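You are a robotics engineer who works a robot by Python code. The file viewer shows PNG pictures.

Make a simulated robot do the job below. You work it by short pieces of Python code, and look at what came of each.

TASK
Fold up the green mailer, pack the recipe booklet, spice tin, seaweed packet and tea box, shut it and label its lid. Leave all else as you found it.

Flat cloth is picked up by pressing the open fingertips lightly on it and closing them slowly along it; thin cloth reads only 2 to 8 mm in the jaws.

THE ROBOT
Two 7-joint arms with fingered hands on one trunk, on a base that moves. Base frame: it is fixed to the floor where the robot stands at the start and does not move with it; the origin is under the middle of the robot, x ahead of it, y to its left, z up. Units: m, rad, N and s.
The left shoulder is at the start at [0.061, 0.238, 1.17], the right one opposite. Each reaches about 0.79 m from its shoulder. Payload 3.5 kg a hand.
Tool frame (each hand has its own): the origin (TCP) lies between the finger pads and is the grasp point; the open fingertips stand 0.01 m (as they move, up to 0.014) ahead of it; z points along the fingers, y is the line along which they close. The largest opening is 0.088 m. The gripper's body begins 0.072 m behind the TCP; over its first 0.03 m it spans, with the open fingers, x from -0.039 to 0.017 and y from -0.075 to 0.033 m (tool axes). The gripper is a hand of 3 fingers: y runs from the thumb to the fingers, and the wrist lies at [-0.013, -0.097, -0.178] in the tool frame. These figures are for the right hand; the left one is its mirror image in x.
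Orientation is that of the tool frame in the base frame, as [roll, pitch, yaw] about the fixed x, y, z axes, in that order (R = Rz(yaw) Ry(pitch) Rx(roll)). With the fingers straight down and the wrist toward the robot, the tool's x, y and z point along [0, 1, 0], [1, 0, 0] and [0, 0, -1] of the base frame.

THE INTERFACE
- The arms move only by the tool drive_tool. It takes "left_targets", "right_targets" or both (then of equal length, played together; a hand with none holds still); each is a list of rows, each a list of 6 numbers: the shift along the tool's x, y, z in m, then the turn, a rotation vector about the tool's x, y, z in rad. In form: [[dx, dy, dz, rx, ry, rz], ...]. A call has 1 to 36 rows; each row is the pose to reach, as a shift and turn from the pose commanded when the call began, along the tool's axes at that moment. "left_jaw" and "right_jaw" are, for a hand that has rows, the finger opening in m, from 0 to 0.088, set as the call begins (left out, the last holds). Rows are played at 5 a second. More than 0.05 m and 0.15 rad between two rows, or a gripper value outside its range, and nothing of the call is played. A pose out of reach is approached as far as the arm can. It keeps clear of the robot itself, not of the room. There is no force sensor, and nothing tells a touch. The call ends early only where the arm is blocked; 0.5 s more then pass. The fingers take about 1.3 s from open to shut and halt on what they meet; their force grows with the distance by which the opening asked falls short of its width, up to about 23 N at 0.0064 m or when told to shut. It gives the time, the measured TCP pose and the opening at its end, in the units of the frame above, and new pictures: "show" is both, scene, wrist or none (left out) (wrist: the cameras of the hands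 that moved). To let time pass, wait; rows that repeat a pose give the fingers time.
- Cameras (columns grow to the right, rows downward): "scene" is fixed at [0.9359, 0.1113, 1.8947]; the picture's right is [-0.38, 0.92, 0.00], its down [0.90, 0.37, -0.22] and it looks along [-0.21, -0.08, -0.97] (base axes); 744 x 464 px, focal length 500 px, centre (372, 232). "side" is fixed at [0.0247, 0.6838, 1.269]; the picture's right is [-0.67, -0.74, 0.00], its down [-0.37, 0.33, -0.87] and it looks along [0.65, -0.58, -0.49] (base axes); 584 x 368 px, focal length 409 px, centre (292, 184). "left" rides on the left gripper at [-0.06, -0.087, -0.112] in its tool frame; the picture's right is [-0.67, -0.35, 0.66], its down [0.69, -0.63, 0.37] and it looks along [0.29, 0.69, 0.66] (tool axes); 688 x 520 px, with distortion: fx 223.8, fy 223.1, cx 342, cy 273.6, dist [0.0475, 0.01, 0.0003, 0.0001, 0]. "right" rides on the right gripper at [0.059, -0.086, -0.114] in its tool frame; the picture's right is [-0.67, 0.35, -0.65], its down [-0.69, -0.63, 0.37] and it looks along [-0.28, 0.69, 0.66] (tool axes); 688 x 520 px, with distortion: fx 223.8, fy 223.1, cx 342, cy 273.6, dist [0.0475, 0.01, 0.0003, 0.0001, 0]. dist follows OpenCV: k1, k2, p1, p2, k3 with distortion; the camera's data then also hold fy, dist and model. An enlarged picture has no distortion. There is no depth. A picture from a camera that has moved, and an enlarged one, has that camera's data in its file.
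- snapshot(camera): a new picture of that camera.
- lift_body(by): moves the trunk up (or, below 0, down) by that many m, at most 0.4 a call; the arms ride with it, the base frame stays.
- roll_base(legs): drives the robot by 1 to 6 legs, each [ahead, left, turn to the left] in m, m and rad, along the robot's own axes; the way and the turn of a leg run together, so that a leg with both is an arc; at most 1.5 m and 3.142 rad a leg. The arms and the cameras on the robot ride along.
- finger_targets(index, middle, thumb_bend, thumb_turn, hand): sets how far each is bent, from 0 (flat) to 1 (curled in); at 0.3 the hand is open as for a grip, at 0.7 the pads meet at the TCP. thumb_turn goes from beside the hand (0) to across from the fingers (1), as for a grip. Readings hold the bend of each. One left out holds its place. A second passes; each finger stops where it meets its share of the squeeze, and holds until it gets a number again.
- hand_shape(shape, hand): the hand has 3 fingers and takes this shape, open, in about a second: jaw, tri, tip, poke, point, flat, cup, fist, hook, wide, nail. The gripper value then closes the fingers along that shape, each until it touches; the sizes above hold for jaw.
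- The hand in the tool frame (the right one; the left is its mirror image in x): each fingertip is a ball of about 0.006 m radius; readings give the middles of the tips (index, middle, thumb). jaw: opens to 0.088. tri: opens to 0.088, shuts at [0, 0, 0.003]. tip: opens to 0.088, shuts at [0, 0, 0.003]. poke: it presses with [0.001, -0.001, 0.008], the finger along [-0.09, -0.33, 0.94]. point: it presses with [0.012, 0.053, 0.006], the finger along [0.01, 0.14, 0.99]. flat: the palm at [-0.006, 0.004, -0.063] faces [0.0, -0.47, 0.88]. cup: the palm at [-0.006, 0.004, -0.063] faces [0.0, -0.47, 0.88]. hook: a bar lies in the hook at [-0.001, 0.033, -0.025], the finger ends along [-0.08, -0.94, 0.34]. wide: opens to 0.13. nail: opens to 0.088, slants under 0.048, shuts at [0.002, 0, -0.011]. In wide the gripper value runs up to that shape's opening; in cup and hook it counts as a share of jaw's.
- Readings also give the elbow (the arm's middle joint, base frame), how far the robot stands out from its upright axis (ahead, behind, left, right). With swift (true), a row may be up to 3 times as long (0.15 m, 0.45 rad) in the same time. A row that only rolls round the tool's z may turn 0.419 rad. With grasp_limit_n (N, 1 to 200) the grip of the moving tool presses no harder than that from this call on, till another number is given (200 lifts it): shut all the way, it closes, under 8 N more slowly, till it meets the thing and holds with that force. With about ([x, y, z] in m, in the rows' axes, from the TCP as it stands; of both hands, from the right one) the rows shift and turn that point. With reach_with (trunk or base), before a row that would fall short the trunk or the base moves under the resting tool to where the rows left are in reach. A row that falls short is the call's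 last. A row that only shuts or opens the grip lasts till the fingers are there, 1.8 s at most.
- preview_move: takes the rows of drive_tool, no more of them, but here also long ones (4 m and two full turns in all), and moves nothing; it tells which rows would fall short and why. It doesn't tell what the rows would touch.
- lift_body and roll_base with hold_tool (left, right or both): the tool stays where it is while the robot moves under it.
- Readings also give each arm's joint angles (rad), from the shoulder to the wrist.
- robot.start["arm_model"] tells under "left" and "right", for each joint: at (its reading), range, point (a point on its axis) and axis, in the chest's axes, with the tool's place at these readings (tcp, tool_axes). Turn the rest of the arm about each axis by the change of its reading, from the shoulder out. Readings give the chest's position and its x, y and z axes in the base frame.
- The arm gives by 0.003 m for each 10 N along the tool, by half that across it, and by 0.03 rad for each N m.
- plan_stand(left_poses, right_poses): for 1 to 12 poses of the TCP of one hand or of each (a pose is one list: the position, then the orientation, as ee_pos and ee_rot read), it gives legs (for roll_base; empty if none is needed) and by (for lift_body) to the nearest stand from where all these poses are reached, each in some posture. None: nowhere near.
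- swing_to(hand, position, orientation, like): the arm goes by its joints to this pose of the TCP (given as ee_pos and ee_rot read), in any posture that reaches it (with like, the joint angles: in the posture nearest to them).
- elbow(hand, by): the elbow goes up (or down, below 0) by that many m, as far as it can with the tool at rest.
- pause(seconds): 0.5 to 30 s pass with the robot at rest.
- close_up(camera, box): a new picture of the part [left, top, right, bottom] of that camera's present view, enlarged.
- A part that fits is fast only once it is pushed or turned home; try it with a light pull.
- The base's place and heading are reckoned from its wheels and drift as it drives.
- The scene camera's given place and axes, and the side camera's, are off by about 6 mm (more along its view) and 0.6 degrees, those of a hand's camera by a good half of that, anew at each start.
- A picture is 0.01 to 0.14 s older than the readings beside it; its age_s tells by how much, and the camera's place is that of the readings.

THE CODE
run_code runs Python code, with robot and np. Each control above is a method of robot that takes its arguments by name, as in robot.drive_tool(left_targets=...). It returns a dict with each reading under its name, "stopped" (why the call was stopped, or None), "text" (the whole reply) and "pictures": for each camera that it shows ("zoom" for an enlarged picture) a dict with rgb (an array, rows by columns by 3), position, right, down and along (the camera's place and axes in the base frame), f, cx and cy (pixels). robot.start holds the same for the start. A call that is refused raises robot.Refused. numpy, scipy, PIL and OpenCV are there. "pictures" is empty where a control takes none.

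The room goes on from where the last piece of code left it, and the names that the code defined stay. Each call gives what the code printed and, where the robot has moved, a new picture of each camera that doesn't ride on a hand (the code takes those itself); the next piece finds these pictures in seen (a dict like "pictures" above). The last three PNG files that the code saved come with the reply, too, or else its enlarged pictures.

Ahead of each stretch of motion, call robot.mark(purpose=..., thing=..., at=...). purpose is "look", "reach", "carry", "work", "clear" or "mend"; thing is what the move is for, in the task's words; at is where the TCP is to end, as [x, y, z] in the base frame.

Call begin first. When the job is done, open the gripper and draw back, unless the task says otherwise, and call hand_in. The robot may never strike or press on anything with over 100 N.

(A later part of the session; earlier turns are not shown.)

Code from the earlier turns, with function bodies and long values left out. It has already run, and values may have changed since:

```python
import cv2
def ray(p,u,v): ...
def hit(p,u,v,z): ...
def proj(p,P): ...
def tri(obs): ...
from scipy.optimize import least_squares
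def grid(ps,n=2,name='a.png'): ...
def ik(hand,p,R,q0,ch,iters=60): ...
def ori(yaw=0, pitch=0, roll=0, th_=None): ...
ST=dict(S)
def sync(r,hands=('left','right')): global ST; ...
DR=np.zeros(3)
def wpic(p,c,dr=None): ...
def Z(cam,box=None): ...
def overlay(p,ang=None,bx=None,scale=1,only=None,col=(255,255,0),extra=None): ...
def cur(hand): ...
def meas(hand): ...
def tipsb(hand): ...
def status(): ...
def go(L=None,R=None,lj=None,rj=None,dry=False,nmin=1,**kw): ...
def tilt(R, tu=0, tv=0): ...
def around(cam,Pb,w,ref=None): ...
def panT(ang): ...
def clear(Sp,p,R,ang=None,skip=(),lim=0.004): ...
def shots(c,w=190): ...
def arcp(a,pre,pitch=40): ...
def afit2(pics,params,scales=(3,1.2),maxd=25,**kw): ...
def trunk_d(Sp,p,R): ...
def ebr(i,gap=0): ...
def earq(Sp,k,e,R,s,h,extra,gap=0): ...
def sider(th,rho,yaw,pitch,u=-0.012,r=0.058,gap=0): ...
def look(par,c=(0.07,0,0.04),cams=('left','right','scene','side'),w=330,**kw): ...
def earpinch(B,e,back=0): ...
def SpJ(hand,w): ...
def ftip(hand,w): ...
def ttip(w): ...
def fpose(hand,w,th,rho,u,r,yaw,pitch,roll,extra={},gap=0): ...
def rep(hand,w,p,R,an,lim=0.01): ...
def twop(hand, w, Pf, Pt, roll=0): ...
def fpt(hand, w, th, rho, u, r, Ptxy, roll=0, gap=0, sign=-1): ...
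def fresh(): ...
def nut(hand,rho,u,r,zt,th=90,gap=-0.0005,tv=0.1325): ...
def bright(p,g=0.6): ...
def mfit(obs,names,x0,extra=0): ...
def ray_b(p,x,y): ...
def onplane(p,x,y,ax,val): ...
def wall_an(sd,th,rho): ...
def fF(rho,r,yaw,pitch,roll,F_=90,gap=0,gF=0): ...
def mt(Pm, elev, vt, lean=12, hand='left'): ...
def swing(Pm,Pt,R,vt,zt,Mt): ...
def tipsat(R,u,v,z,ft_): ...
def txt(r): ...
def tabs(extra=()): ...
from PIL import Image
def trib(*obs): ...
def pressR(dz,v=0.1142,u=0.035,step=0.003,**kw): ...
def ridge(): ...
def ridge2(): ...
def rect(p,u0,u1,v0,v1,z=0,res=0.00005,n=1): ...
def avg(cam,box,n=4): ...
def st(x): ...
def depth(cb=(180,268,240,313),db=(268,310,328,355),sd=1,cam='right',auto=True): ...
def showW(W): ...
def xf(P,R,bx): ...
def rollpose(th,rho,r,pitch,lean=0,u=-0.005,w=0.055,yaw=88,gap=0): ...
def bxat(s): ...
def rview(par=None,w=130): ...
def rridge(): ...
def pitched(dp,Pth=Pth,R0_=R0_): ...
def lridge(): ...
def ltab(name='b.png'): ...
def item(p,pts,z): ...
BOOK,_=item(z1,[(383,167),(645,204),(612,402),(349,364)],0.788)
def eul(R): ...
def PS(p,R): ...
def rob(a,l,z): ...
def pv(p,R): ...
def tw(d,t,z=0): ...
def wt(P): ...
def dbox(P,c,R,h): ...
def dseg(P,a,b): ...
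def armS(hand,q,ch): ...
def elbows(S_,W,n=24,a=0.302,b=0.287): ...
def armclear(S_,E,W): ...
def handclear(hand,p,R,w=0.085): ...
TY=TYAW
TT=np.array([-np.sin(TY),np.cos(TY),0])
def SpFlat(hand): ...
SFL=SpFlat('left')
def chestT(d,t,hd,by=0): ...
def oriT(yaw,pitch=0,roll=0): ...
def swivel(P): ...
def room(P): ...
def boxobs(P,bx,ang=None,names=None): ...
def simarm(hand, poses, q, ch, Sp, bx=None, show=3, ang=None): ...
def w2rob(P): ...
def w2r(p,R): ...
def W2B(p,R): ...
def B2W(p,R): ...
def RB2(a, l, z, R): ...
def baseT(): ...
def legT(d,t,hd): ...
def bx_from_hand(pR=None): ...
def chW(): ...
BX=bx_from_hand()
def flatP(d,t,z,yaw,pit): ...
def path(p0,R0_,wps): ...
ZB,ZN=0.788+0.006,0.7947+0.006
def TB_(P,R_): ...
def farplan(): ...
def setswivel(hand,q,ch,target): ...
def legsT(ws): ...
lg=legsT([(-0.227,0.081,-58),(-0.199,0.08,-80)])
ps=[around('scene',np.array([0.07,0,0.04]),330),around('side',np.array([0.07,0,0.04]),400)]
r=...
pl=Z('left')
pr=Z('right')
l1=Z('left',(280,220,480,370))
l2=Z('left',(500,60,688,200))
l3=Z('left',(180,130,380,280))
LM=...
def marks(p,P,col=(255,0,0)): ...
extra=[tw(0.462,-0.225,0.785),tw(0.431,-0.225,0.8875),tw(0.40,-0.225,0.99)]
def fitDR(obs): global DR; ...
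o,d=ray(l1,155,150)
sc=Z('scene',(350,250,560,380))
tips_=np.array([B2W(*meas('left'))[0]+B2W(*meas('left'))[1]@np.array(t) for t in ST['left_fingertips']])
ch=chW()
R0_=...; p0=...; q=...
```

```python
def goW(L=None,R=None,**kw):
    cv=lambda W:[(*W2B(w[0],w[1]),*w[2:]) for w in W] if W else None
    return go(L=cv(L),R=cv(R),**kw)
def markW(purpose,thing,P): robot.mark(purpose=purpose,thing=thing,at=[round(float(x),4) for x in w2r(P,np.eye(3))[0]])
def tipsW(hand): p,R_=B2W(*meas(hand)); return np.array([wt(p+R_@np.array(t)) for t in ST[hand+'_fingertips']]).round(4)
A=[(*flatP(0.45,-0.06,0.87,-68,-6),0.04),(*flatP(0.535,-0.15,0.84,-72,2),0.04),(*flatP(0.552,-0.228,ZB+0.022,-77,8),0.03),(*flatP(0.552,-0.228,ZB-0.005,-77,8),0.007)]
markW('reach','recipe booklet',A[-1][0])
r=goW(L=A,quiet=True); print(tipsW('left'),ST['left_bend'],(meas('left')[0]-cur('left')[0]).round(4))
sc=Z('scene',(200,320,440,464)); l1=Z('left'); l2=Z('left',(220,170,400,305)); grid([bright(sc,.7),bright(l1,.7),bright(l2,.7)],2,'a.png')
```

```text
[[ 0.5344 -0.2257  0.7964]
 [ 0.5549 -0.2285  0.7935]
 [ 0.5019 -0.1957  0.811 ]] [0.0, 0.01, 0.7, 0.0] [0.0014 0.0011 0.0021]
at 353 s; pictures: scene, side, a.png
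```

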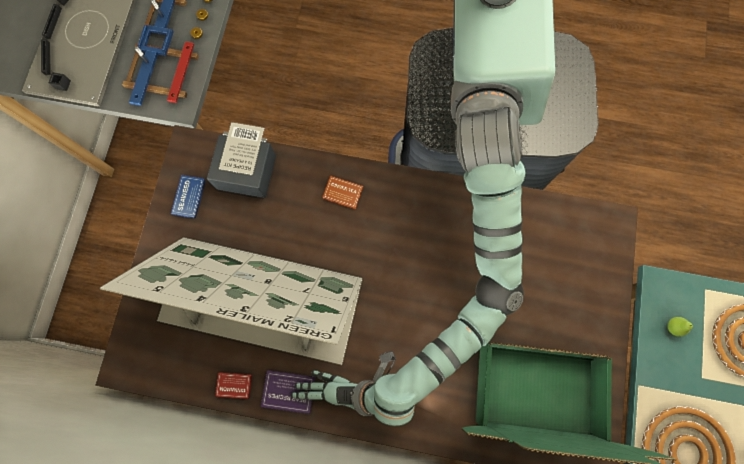

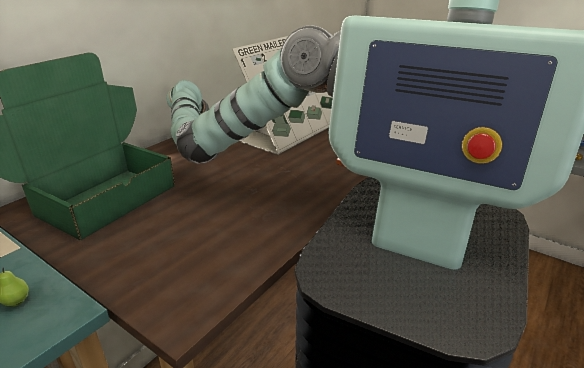

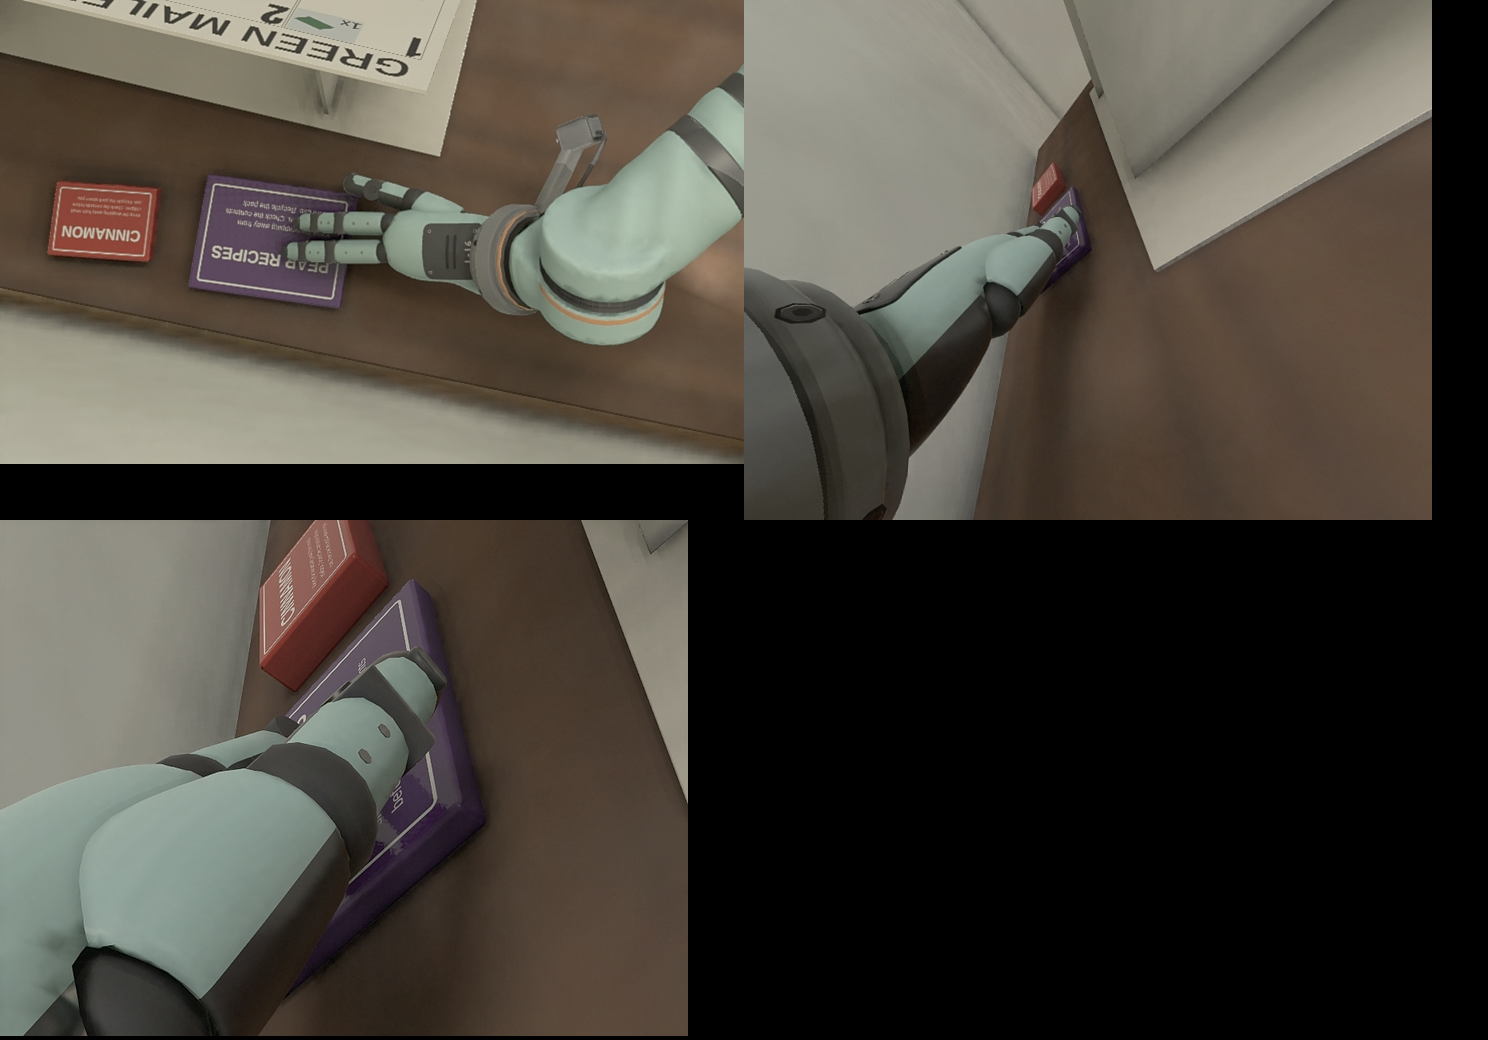

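```python
zz=ZB-0.0055
Bd=[(*flatP(0.54,-0.115,zz,-68,-8),0.022,0.04),(*flatP(0.48,-0.02,zz,-64,-20),0.022,0.04),(*flatP(0.41,0.035,zz,-62,-22),0.022)]
q=simarm('left',path(*B2W(*cur('left')),Bd),ST['left_joint angles'],chW(),SFL,BX,show=99)
markW('carry','recipe booklet',Bd[-1][0])
r=goW(L=Bd,quiet=True); print(tipsW('left'),ST['left_bend'],ST['left_joint angles'])
sc=Z('scene',(300,260,540,410)); Image.fromarray(bright(sc,.7)).save('a.png')
```

```text
0 err 0.0 tcp [ 0.52 -0.13  0.77] elb [0.28 0.15 0.93] sw -55 q [-0.22  0.84  0.78  1.39  1.69 -1.25 -0.35] mg 0.93
14 err 0.0 tcp [0.36 0.11 0.81] elb [0.16 0.33 1.03] sw -84 q [-1.02  0.58  0.97  2.12  1.75 -1.5   0.21] mg 0.13
{'foot': (0.028, 0), 'strut': (0.048, 0), 'F': (0.043, 0), 'fR': (0.032, 6), 'oR': (0.042, 0), 'iR': (0.046, 0)}
[[0.3924 0.0266 0.7956]
 [0.4103 0.0329 0.7886]
 [0.3589 0.0367 0.8263]] [0.0, 0.0, 0.7, 0.0] [-0.932, 0.508, 1.03, 2.121, 1.766, -1.639, 0.227]
at 357 s; pictures: scene, side, a.png
```

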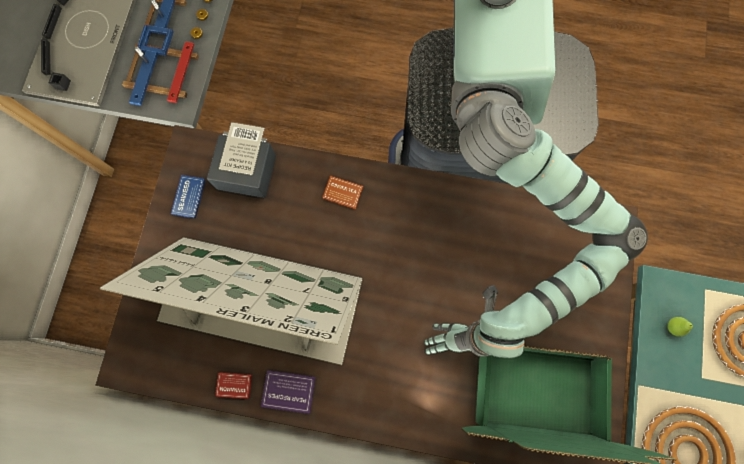

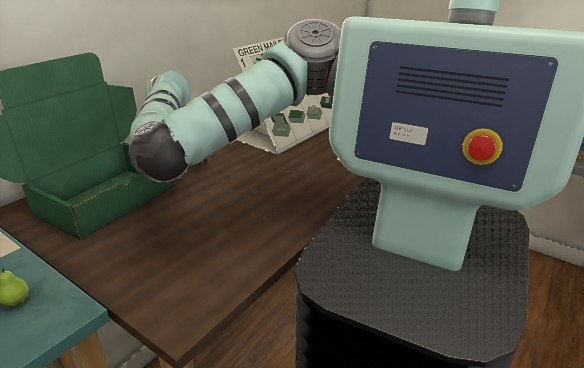

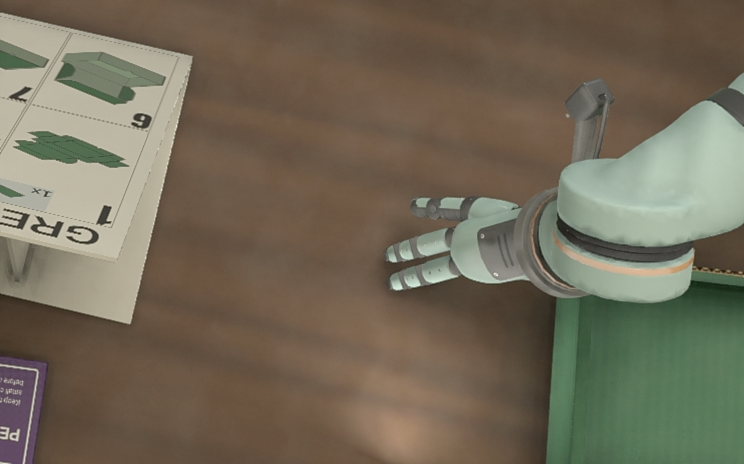

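```python
print(ST['left_fingertips'],ST['left_bend'])
TF=np.array(ST['left_fingertips']); ch=chW(); qn=np.array(ST['left_joint angles'])
z1=Z('scene',(200,340,330,425)); Image.fromarray(z1['rgb']).save('a.png')
def evalpose(p,R_,Sp,sw,ch=ch,q0=None):
    q,e,P=ik('left',p,R_,np.array([0.2,0.87,0.61,1.0,1.73,-1.09,-0.7]) if q0 is None else q0,ch,150)
    if e>0.001: return None
    q=setswivel('left',q,ch,sw); A_=armS('left',q,ch); A_[-1,3]=0.058; o=room(A_[:,:3]); ac=min((o[k]-A_[:,3]).min() for k in('board','strut'))
    o=room(p+Sp[:,:3]@R_.T); hc=min((o[k]-Sp[:,3]).min() for k in('board','strut'))
    return round(float(ac),3),round(float(hc),3),round(float(q[3]),2),q.round(2)
for yaw,pit in((-80,18),(-86,18),(-86,24),(-92,20),(-86,10)):
    print('hook tin',yaw,pit,[evalpose(*flatP(0.565,-0.412,0.794,yaw,pit),SFL,sw) for sw in(-45,-75)])
for yaw,pit,roll in((-83,0,15),(-92,0,15),(-98,0,20)):
    print('long tin',yaw,roll,[evalpose(tw(0.56,-0.362,0.79),oriT(yaw,pit,roll),SpJ('left',0.085),sw) for sw in(-75,)])
for yaw,pit,roll in((7,6,-50),(-10,6,-50),(-18,6,-55),(-18,6,-65)):
    print('short tin',yaw,roll,[evalpose(tw(0.56,-0.35,0.79),oriT(yaw,pit,roll),SpJ('left',0.065),sw) for sw in(-75,)])
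for yaw,pit,roll in((-87,0,10),(-87,0,18)):
    print('long book',yaw,roll,[evalpose(tw(0.5515,-0.2455,0.79),oriT(yaw,pit,roll),SpJ('left',0.088),sw) for sw in(-45,-75,-100)])
```

```text
[[-0.0097, 0.0817, -0.0195], [0.009, 0.087, -0.0139], [-0.0344, 0.0475, -0.0391]] [0.0, 0.0, 0.7, 0.0]
hook tin -80 18 [(0.013, -0.01, 0.75, array([ 0.43,  0.94,  0.39,  0.75,  1.75, -0.96, -0.77])), (0.018, -0.01, 0.75, array([ 0.39,  1.13, -0.08,  0.75,  2.21, -0.73, -0.89]))]
hook tin -86 18 [(-0.003, 0.011, 0.45, array([ 0.58,  1.01,  0.31,  0.45,  1.96, -1.09, -1.04])), (0.001, 0.011, 0.45, array([ 0.58,  1.12, -0.21,  0.45,  2.48, -0.96, -1.13]))]
hook tin -86 24 [(-0.012, 0.006, 0.24, array([ 0.67,  1.01,  0.25,  0.24,  2.21, -1.1 , -1.3 ])), (-0.012, 0.006, 0.24, array([ 0.67,  1.07, -0.27,  0.24,  2.73, -1.04, -1.36]))]
hook tin -92 20 [None, None]
hook tin -86 10 [(-0.012, 0.018, 0.51, array([ 0.61,  1.04,  0.28,  0.51,  1.79, -1.17, -0.82])), (-0.007, 0.018, 0.51, array([ 0.6 ,  1.16, -0.22,  0.51,  2.26, -1.01, -0.89]))]
long tin -83 15 [(-0.035, 0.038, 0.72, array([ 0.68,  1.19, -0.3 ,  0.72,  1.63, -0.9 , -0.44]))]
long tin -92 15 [(-0.04, 0.034, 0.59, array([ 0.75,  1.18, -0.35,  0.59,  1.86, -0.95, -0.76]))]
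long tin -98 20 [(-0.033, 0.027, 0.67, array([ 0.68,  1.19, -0.3 ,  0.67,  1.84, -0.92, -0.87]))]
short tin 7 -50 [(-0.058, -0.047, 1.24, array([ 0.22,  1.07, -0.05,  1.24,  0.26, -0.72,  2.43]))]
short tin -10 -50 [(-0.006, 0.004, 1.1, array([ 0.2 ,  1.09,  0.02,  1.1 ,  0.8 , -0.33,  1.55]))]
short tin -18 -55 [(0.022, 0.032, 0.93, array([ 0.24,  1.08,  0.01,  0.93,  2.06, -0.27,  0.25]))]
short tin -18 -65 [(0.029, 0.03, 0.79, array([ 0.28,  1.05, -0.02,  0.79,  2.89, -0.38, -0.45]))]
long book -87 10 [(0.034, 0.051, 1.11, array([ 0.22,  0.99,  0.57,  1.11,  1.5 , -1.36, -0.45])), (0.039, 0.051, 1.1, array([ 0.08,  1.23,  0.22,  1.1 ,  1.78, -1.04, -0.48])), (0.035, 0.051, 1.1, array([ 0.07,  1.44, -0.13,  1.1 ,  2.1 , -0.77, -0.6 ]))]
long book -87 18 [(0.027, 0.043, 1.25, array([ 0.16,  0.93,  0.59,  1.25,  1.33, -1.29, -0.44])), (0.033, 0.043, 1.24, array([ 0.01,  1.2 ,  0.27,  1.24,  1.54, -0.95, -0.39])), (0.03, 0.043, 1.24, array([-0.03,  1.44, -0.06,  1.24,  1.77, -0.65, -0.42]))]
at 357 s; pictures: a.png
```

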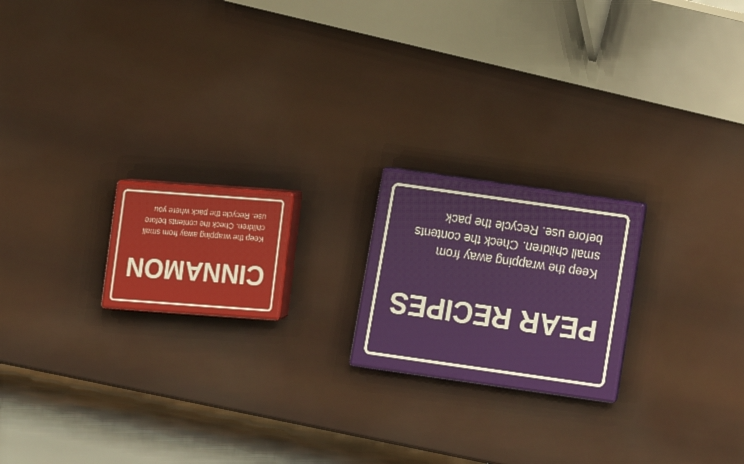

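```python
def SpWide(hand,w=0.118):
    Sp=SpJ(hand,0.088).copy(); k=(w-0.088)/2
    for sl,sg in((slice(0,10),-1),(slice(10,20),1),(slice(20,30),1)):
        f=np.linspace(0,1,10); Sp[sl,1]+=sg*k*f; Sp[sl,2]-=0.35*k*f
    return Sp
SW=SpWide('left'); bT=wt(BOOK); print(bT)
RG=oriT(-87,0,10); Pg=tw(bT[0],bT[1],0.7865)
pre=tw(0.505,-0.08,0.835)
segA=[(B2W(*cur('left'))[0]+[0,0,0.025],B2W(*cur('left'))[1],0.02),(pre,oriT(-80,0,10),0.04)]
segB=[(tw(bT[0]-0.004,-0.17,0.812),RG,0.03),(Pg+[0,0,0.02],RG,0.02,0.01),(Pg,RG,0.008)]
Pp,Rp=B2W([0.012,-0.036,0.006],tilt(ori(-90),10))
segC=[(Pg+[0,0,0.018],RG,0.012),(tw(0.545,-0.13,0.812),oriT(-82,0,10),0.03,0.04),(tw(0.47,-0.02,0.86),oriT(-76,0,10),0.04,0.04),(tw(0.44,0.08,0.895),oriT(-80,0,10),0.04,0.04),(Pp+[-0.008,0,0.095],Rp,0.04),(Pp,Rp,0.02)]
q=qn.copy(); p0,R0_=B2W(*cur('left'))
for seg,Sp in((segA,SFL),(segB,SW),(segC,SW)):
    ps_=path(p0,R0_,seg); q=simarm('left',ps_,q,ch,Sp,BX,show=99); p0,R0_=ps_[-1]
```

```text
[ 0.5515 -0.2455  0.788 ]
0 err 0.0 tcp [0.36 0.11 0.82] elb [0.15 0.33 1.01] sw -78 q [-0.96  0.54  1.05  2.13  1.81 -1.65  0.26] mg 0.19
8 err 0.0 tcp [ 0.5  -0.08  0.84] elb [0.26 0.2  0.94] sw -55 q [-0.39  0.82  0.97  1.7   1.66 -1.48 -0.2 ] mg 0.76
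{'foot': (0.055, 6), 'F': (0.062, 0), 'fR': (0.061, 7), 'oR': (0.059, 0), 'iR': (0.064, 0)}
0 err 0.0 tcp [ 0.51 -0.1   0.83] elb [0.27 0.18 0.94] sw -55 q [-0.34  0.85  0.94  1.64  1.65 -1.47 -0.23] mg 0.81
9 err 0.0002 tcp [ 0.55 -0.25  0.79] elb [0.31 0.04 0.94] sw -46 q [ 0.22  0.98  0.56  1.1   1.5  -1.35 -0.46] mg 1.07
{'board': (0.033, 7), 'foot': (0.057, 0), 'strut': (0.05, 9), 'F': (0.061, 1), 'fR': (0.068, 0), 'oR': (0.061, 1), 'iR': (0.065, 1)}
0 err 0.0002 tcp [ 0.55 -0.25  0.8 ] elb [0.31 0.04 0.94] sw -46 q [ 0.21  1.    0.57  1.12  1.51 -1.37 -0.43] mg 1.09
20 err 0.0 tcp [0.46 0.24 0.79] elb [0.15 0.3  0.95] sw -58 q [-0.72  0.46  1.4   1.33  2.18 -1.82 -1.02] mg 0.43
{'board': (0.033, 0), 'foot': (0.06, 6), 'strut': (0.052, 0), 'F': (0.022, 20), 'B': (0.051, 20), 'lid': (0.027, 20), 'tuck': (0.031, 18), 'fL': (0.042, 20), 'fR': (0.058, 17), 'oL': (0.057, 20), 'oR': (0.015, 20), 'iL': (0.052, 20), 'iR': (0.009, 20)}
at 357 s; pictures: none, as the robot has not moved
```

```python
markW('mend','recipe booklet',Pg)
r=goW(L=segA,quiet=True)
r=robot.hand_shape(shape='wide',hand='left'); sync(r,()); print(ST['left_fingertips'],ST['left_opening'])
markW('reach','recipe booklet',Pg)
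r=goW(L=segB[:2],lj=0.118,quiet=True); print(ST['left_fingertips'],ST['left_opening'],tipsW('left'),(meas('left')[0]-cur('left')[0]).round(4),ST['left_joint angles'])
sc=Z('scene',(200,320,440,464)); l1=Z('left'); l2=Z('left',(250,160,490,440)); grid([marks(sc,[tw(*t) for t in tipsW('left')]),bright(l1,.7),marks(l2,[LM['b1'],LM['b2'],(1.1406,-0.0606,0.788)])],2,'a.png')
```

```text
[[-0.005, 0.0705, -0.012], [0.0092, 0.0715, -0.0098], [-0.01, -0.0617, -0.0072]] 0.1081
[[-0.0051, 0.0658, -0.0086], [0.009, 0.065, -0.0057], [-0.0001, -0.0654, -0.0083]] 0.118 [[ 0.5494 -0.3117  0.8155]
 [ 0.5638 -0.3101  0.8151]
 [ 0.5469 -0.1804  0.8158]] [ 0.0007 -0.0002  0.0013] [0.206, 0.99, 0.613, 1.147, 1.501, -1.415, -0.412]
at 362 s; pictures: scene, side, a.png
```

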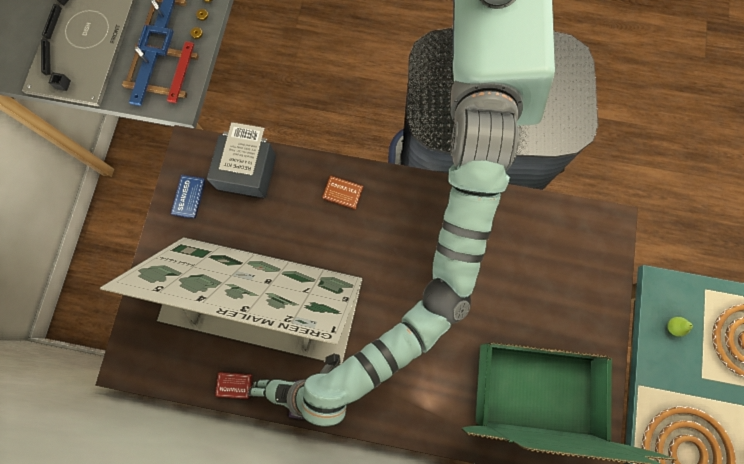

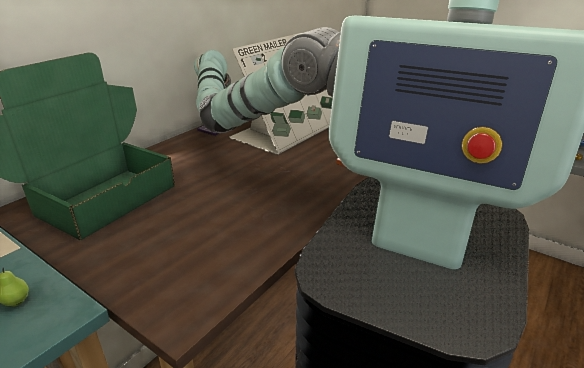

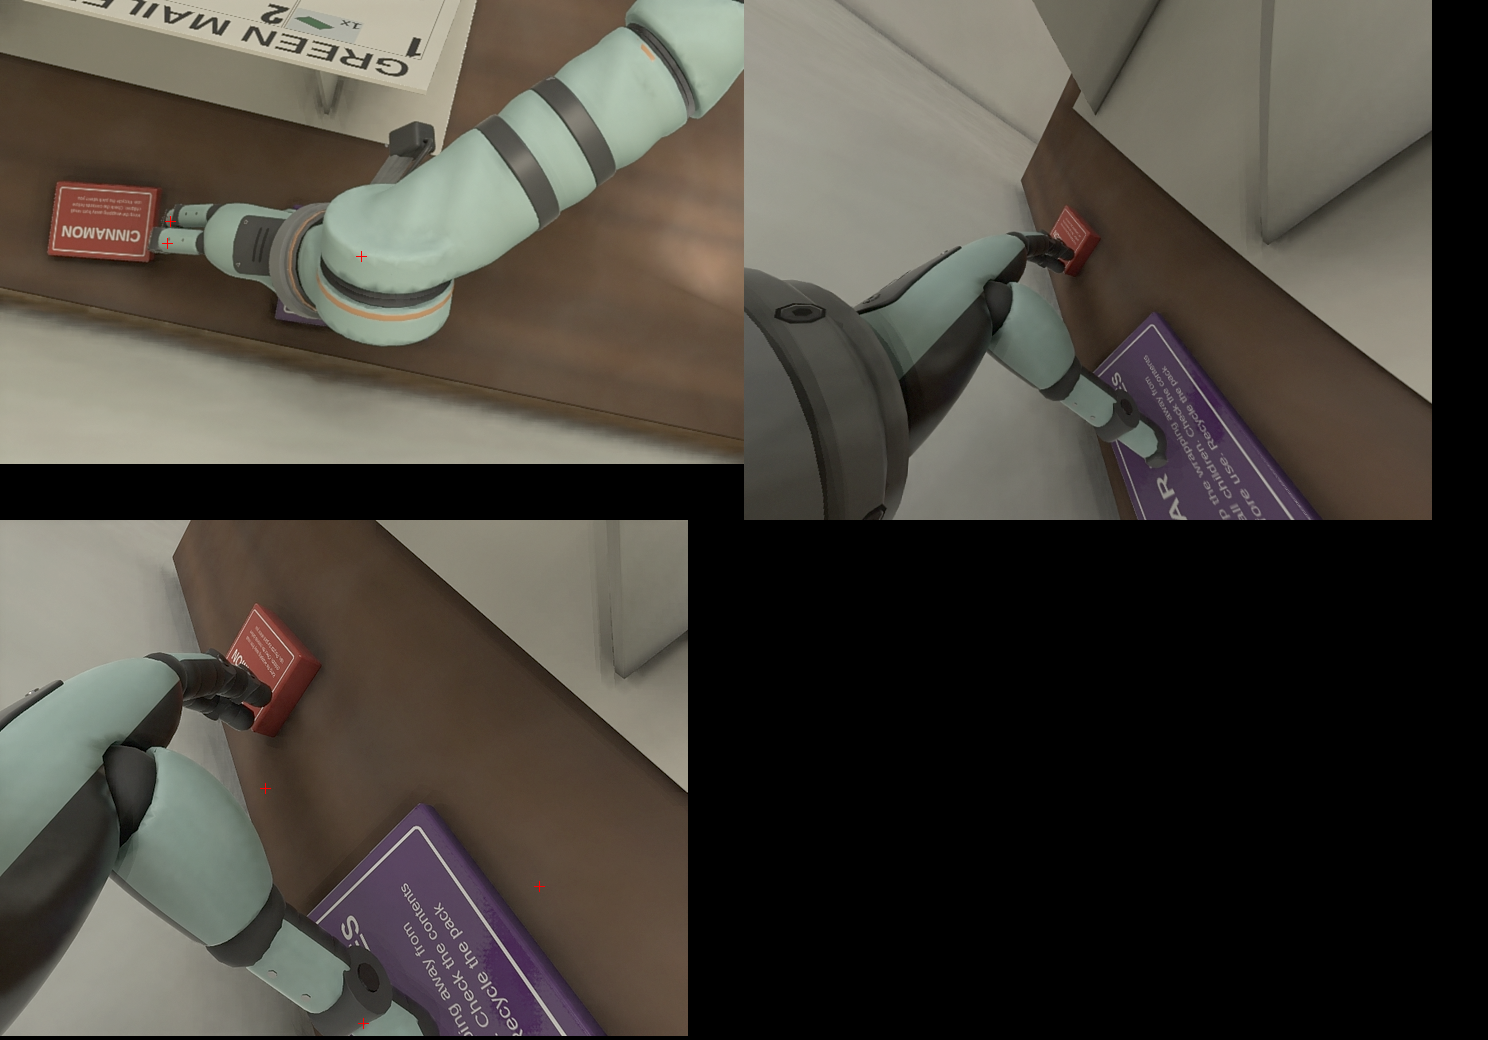

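```python
print(ST['clock'],baseT(),tipsW('left'))
sc=Z('scene',(200,320,440,464)); sz=Z('scene',(255,370,345,426)); l1=Z('left'); sd=Z('side',(170,60,330,170))
grid([bright(sc,.7),bright(sz,.7),bright(l1,.7),bright(sd,.7)],2,'a.png')
l2=Z('left',(330,290,630,516)); Image.fromarray(bright(l2,.7)).save('b.png')
```

```text
362.4 [ -0.199   0.08  -81.844] [[ 0.5494 -0.3117  0.8155]
 [ 0.5638 -0.3101  0.8151]
 [ 0.5469 -0.1804  0.8158]]
at 362 s; pictures: a.png, b.png
```

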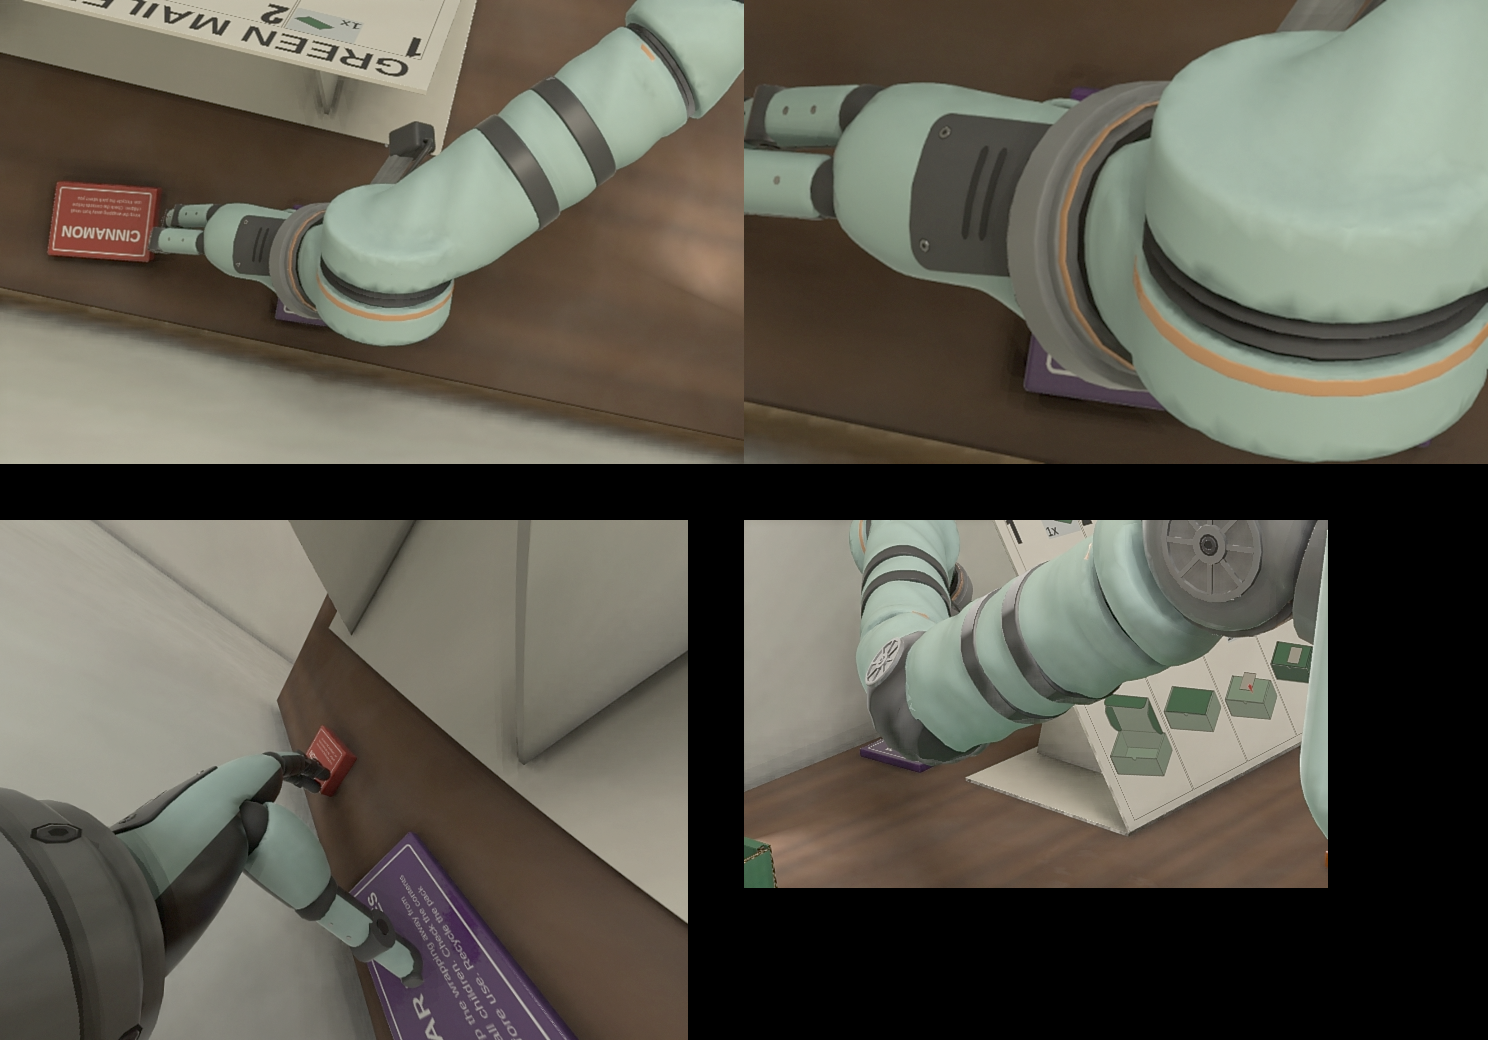

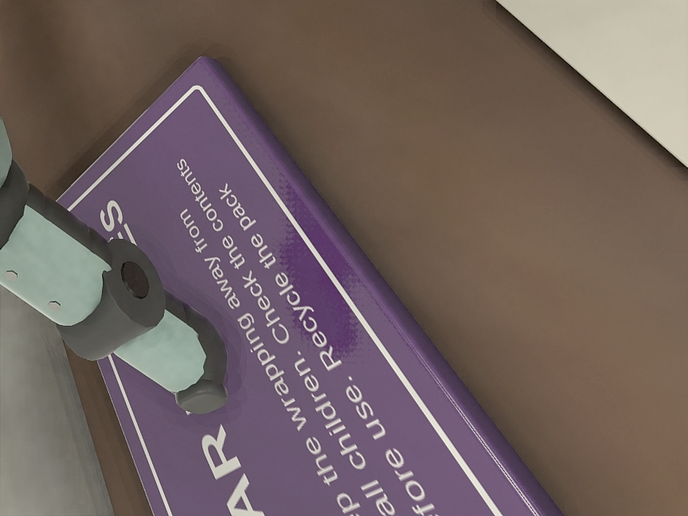

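```python
c1=wt(hit(sz,281,389,0.788)); c2=wt(hit(sz,330,90,0.788)); c3=wt(hit(sz,686,446,0.788)); c4=wt(hit(l2,201,57,0.788)); e1=wt(hit(l2,530,505,0.788)); e2=wt(hit(l2,58,203,0.788)); e3=wt(hit(l2,155,510,0.788))
print('scene RR',c1,'FR',c2,'RL',c3); print('hand FR',c4,'front edge',e1,'right edge',e2,'rear edge',e3)
print('tri FR',wt(tri([(sz,330,90),(l2,201,57)])[0]))
print('side',wt(hit(sd,862-744,748-520,0.788)),wt(hit(sd,921-744,763-520,0.788)))
a1=np.degrees(np.arctan2((c1-c2)[1],(c1-c2)[0])); a2=np.degrees(np.arctan2((e1-c4)[1],(e1-c4)[0]))-90; print(a1,a2)
z1=Z('scene',(200,340,330,425)); print('tin',wt(hit(z1,118,179,0.7947))); Image.fromarray(z1['rgb']).save('a.png')
```

```text
scene RR [ 0.6004 -0.2319  0.788 ] FR [ 0.5265 -0.2359  0.788 ] RL [ 0.5944 -0.1276  0.788 ]
hand FR [ 0.5266 -0.2341  0.788 ] front edge [ 0.522  -0.1463  0.788 ] right edge [ 0.5932 -0.2298  0.788 ] rear edge [ 0.5961 -0.1602  0.788 ]
tri FR [ 0.5272 -0.2358  0.7856]
side [ 0.5943 -0.1294  0.788 ] [ 0.5233 -0.1356  0.788 ]
3.052170778503758 3.0312697593188034
tin [ 0.5406 -0.3994  0.7947]
at 362 s; pictures: a.png
```

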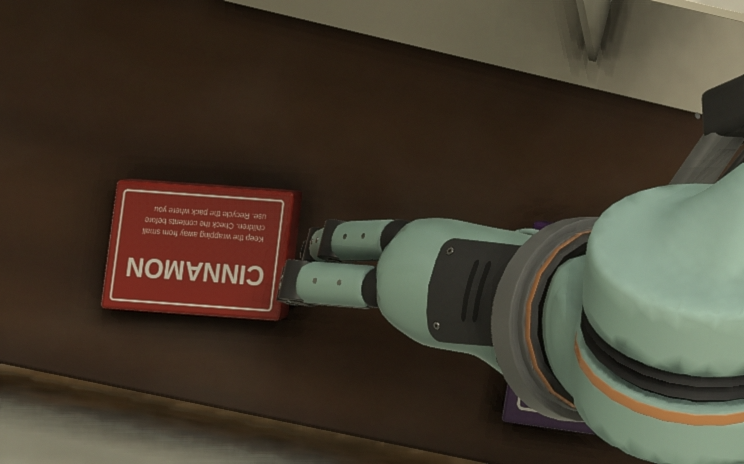

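```python
Pg=tw(0.5585,-0.1803,0.783)
segB=[(Pg+[0,0,0.021],RG,0.02,0.008),(Pg,RG,0.008)]
q=simarm('left',path(*B2W(*cur('left')),segB),ST['left_joint angles'],chW(),SW,BX,show=99)
markW('reach','recipe booklet',Pg)
r=goW(L=segB,quiet=True); print(tipsW('left'),(meas('left')[0]-cur('left')[0]).round(4))
l1=Z('left'); l2=Z('left',(250,190,550,420)); grid([bright(l1,.7),bright(l2,.7)],2,'a.png')
```

```text
0 err 0.0 tcp [ 0.55 -0.23  0.81] elb [0.31 0.05 0.94] sw -45 q [ 0.17  0.98  0.64  1.16  1.52 -1.42 -0.43] mg 1.12
5 err 0.0002 tcp [ 0.56 -0.18  0.78] elb [0.3  0.08 0.93] sw -46 q [ 0.05  0.93  0.73  1.18  1.56 -1.41 -0.53] mg 1.15
{'board': (0.041, 0), 'foot': (0.066, 5), 'strut': (0.068, 0)}
[[ 0.5583 -0.2466  0.7931]
 [ 0.5726 -0.245   0.7927]
 [ 0.5558 -0.1154  0.7934]] [ 0.0025 -0.0005  0.0024]
at 364 s; pictures: scene, side, a.png
```

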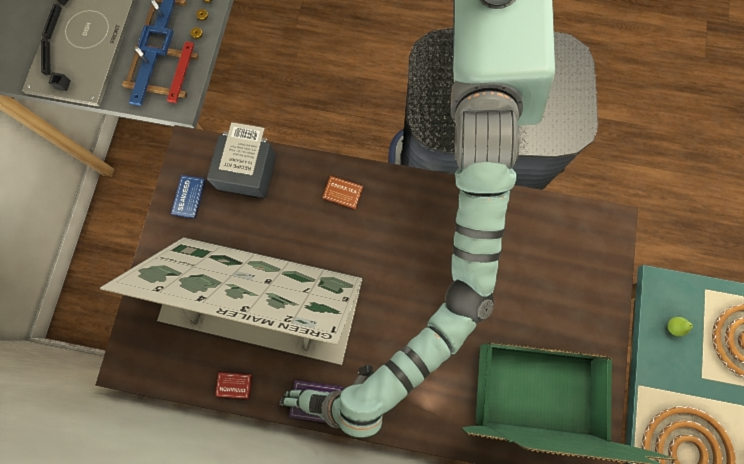

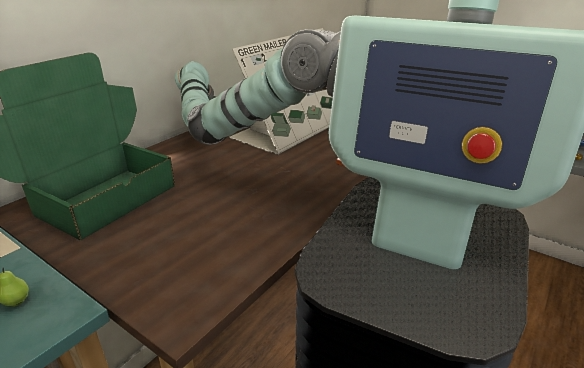

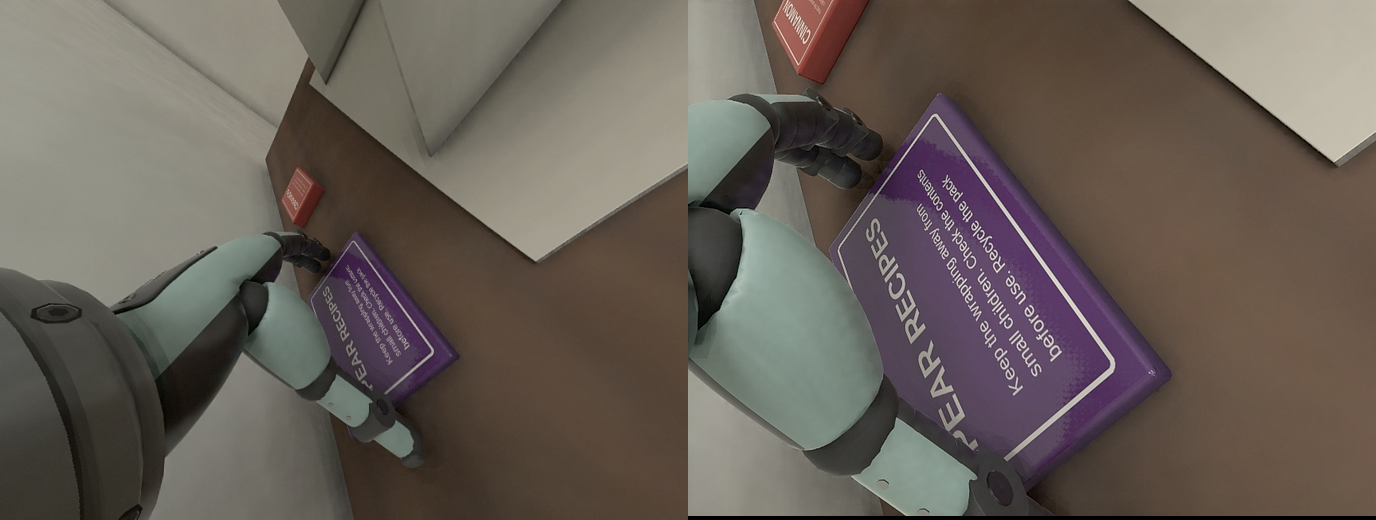

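```python
r=goW(L=[(Pg+[-0.001,0,-0.0025],RG,0.003)],lj=0.0,grasp_limit_n=15,nmin=4,quiet=True); print(ST['left_opening'],tipsW('left'),ST['left_bend'])
markW('carry','recipe booklet',Pp)
r=goW(L=[(Pg+[0,0,0.017],RG,0.007)],quiet=True); print(ST['left_opening'],tipsW('left'))
l1=Z('left'); l2=Z('left',(250,190,550,420)); grid([bright(l1,.7),bright(l2,.7)],2,'a.png')
```

```text
0.1019 [[ 0.557  -0.2363  0.7861]
 [ 0.571  -0.2343  0.7867]
 [ 0.556  -0.1239  0.7871]] [0.27, 0.27, 0.04, 0.99]
0.102 [[ 0.5581 -0.2358  0.8019]
 [ 0.5722 -0.2338  0.8024]
 [ 0.5558 -0.1227  0.8016]]
at 367 s; pictures: scene, side, a.png
```

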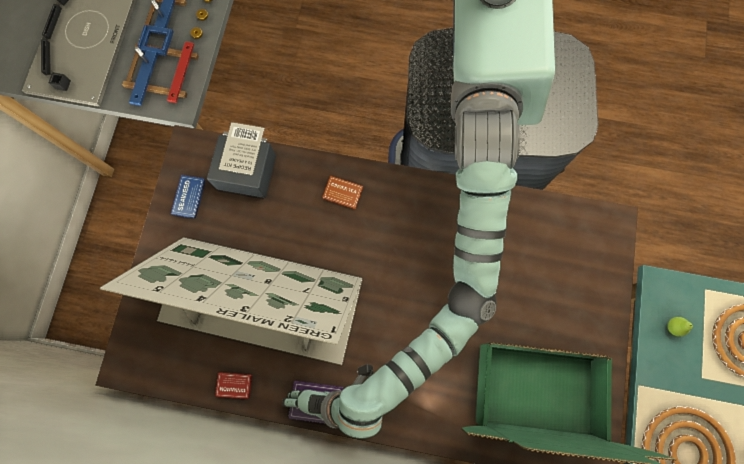

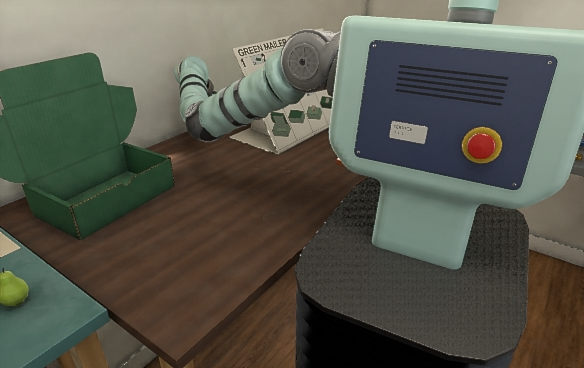

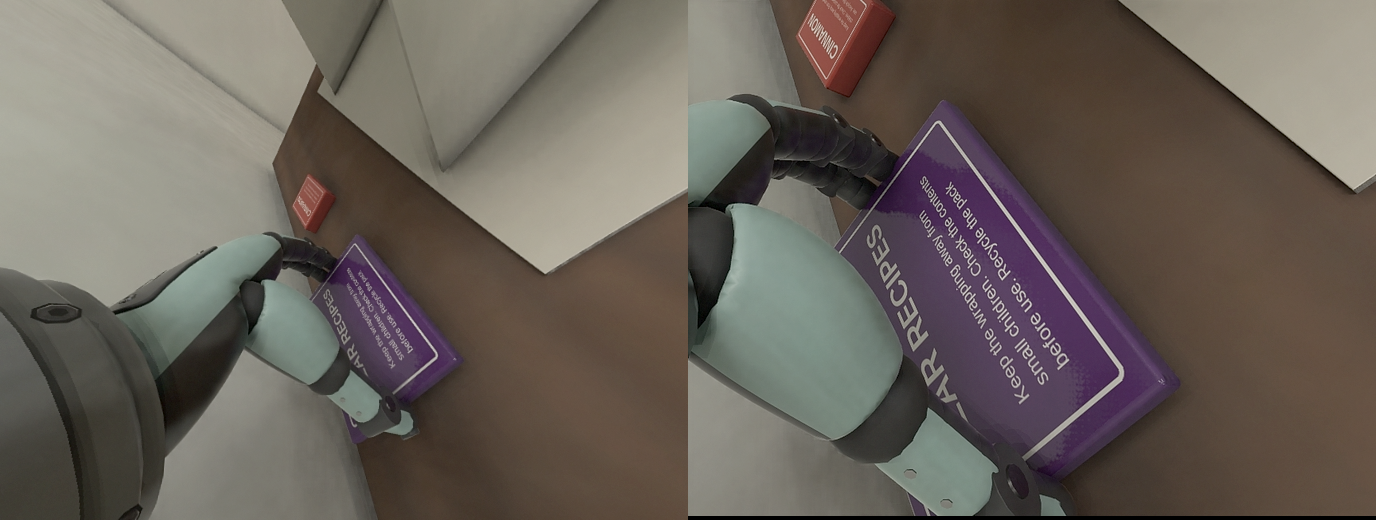

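```python
ps=[around('scene',np.array([0.07,0,0.04]),330),around('side',np.array([0.07,0,0.04]),400)]; afit2(ps,['BX'])
Pp,Rp=B2W([0.014,-0.034,0.003],tilt(ori(-90),10))
segC=[(tw(0.55,-0.11,0.815),oriT(-83,0,10),0.025,0.04),(tw(0.47,-0.02,0.86),oriT(-76,0,10),0.035,0.04),(tw(0.44,0.08,0.895),oriT(-80,0,10),0.035,0.04),(Pp+[-0.008,0,0.102],Rp,0.035,0.03),(Pp+[-0.002,0,0.07],Rp,0.02)]
q=simarm('left',path(*B2W(*cur('left')),segC),ST['left_joint angles'],chW(),SW,BX,show=99)
markW('carry','recipe booklet',Pp)
r=goW(L=segC,quiet=True); print(ST['left_opening'],tipsb('left'),(meas('left')[0]-cur('left')[0]).round(4))
l1=Z('left'); sc=around('scene',np.array([0.0,0,0.04]),200); sd=around('side',np.array([0.0,0,0.06]),220); grid([overlay(l1),overlay(sc),overlay(sd)],2,'a.png')
```

```text
BX [0.8824 0.4686 0.2792] {} unfit []
0 err 0.0 tcp [ 0.56 -0.16  0.8 ] elb [0.3  0.1  0.94] sw -48 q [-0.04  0.95  0.77  1.27  1.61 -1.44 -0.45] mg 1.11
16 err 0.0 tcp [0.46 0.24 0.86] elb [0.16 0.32 0.99] sw -61 q [-0.84  0.5   1.45  1.41  2.31 -1.88 -0.89] mg 0.32
{'foot': (0.063, 4), 'F': (0.058, 2), 'B': (0.051, 16), 'lid': (0.03, 16), 'tuck': (0.027, 16), 'fL': (0.044, 16), 'fR': (0.049, 4), 'oR': (0.018, 16), 'iR': (0.011, 16)}
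0.101 [[ 0.0068 -0.0888  0.0728]
 [ 0.0206 -0.0881  0.0723]
 [ 0.011   0.0255  0.0747]] [-0.0003 -0.     -0.001 ]
at 371 s; pictures: scene, side, a.png
```

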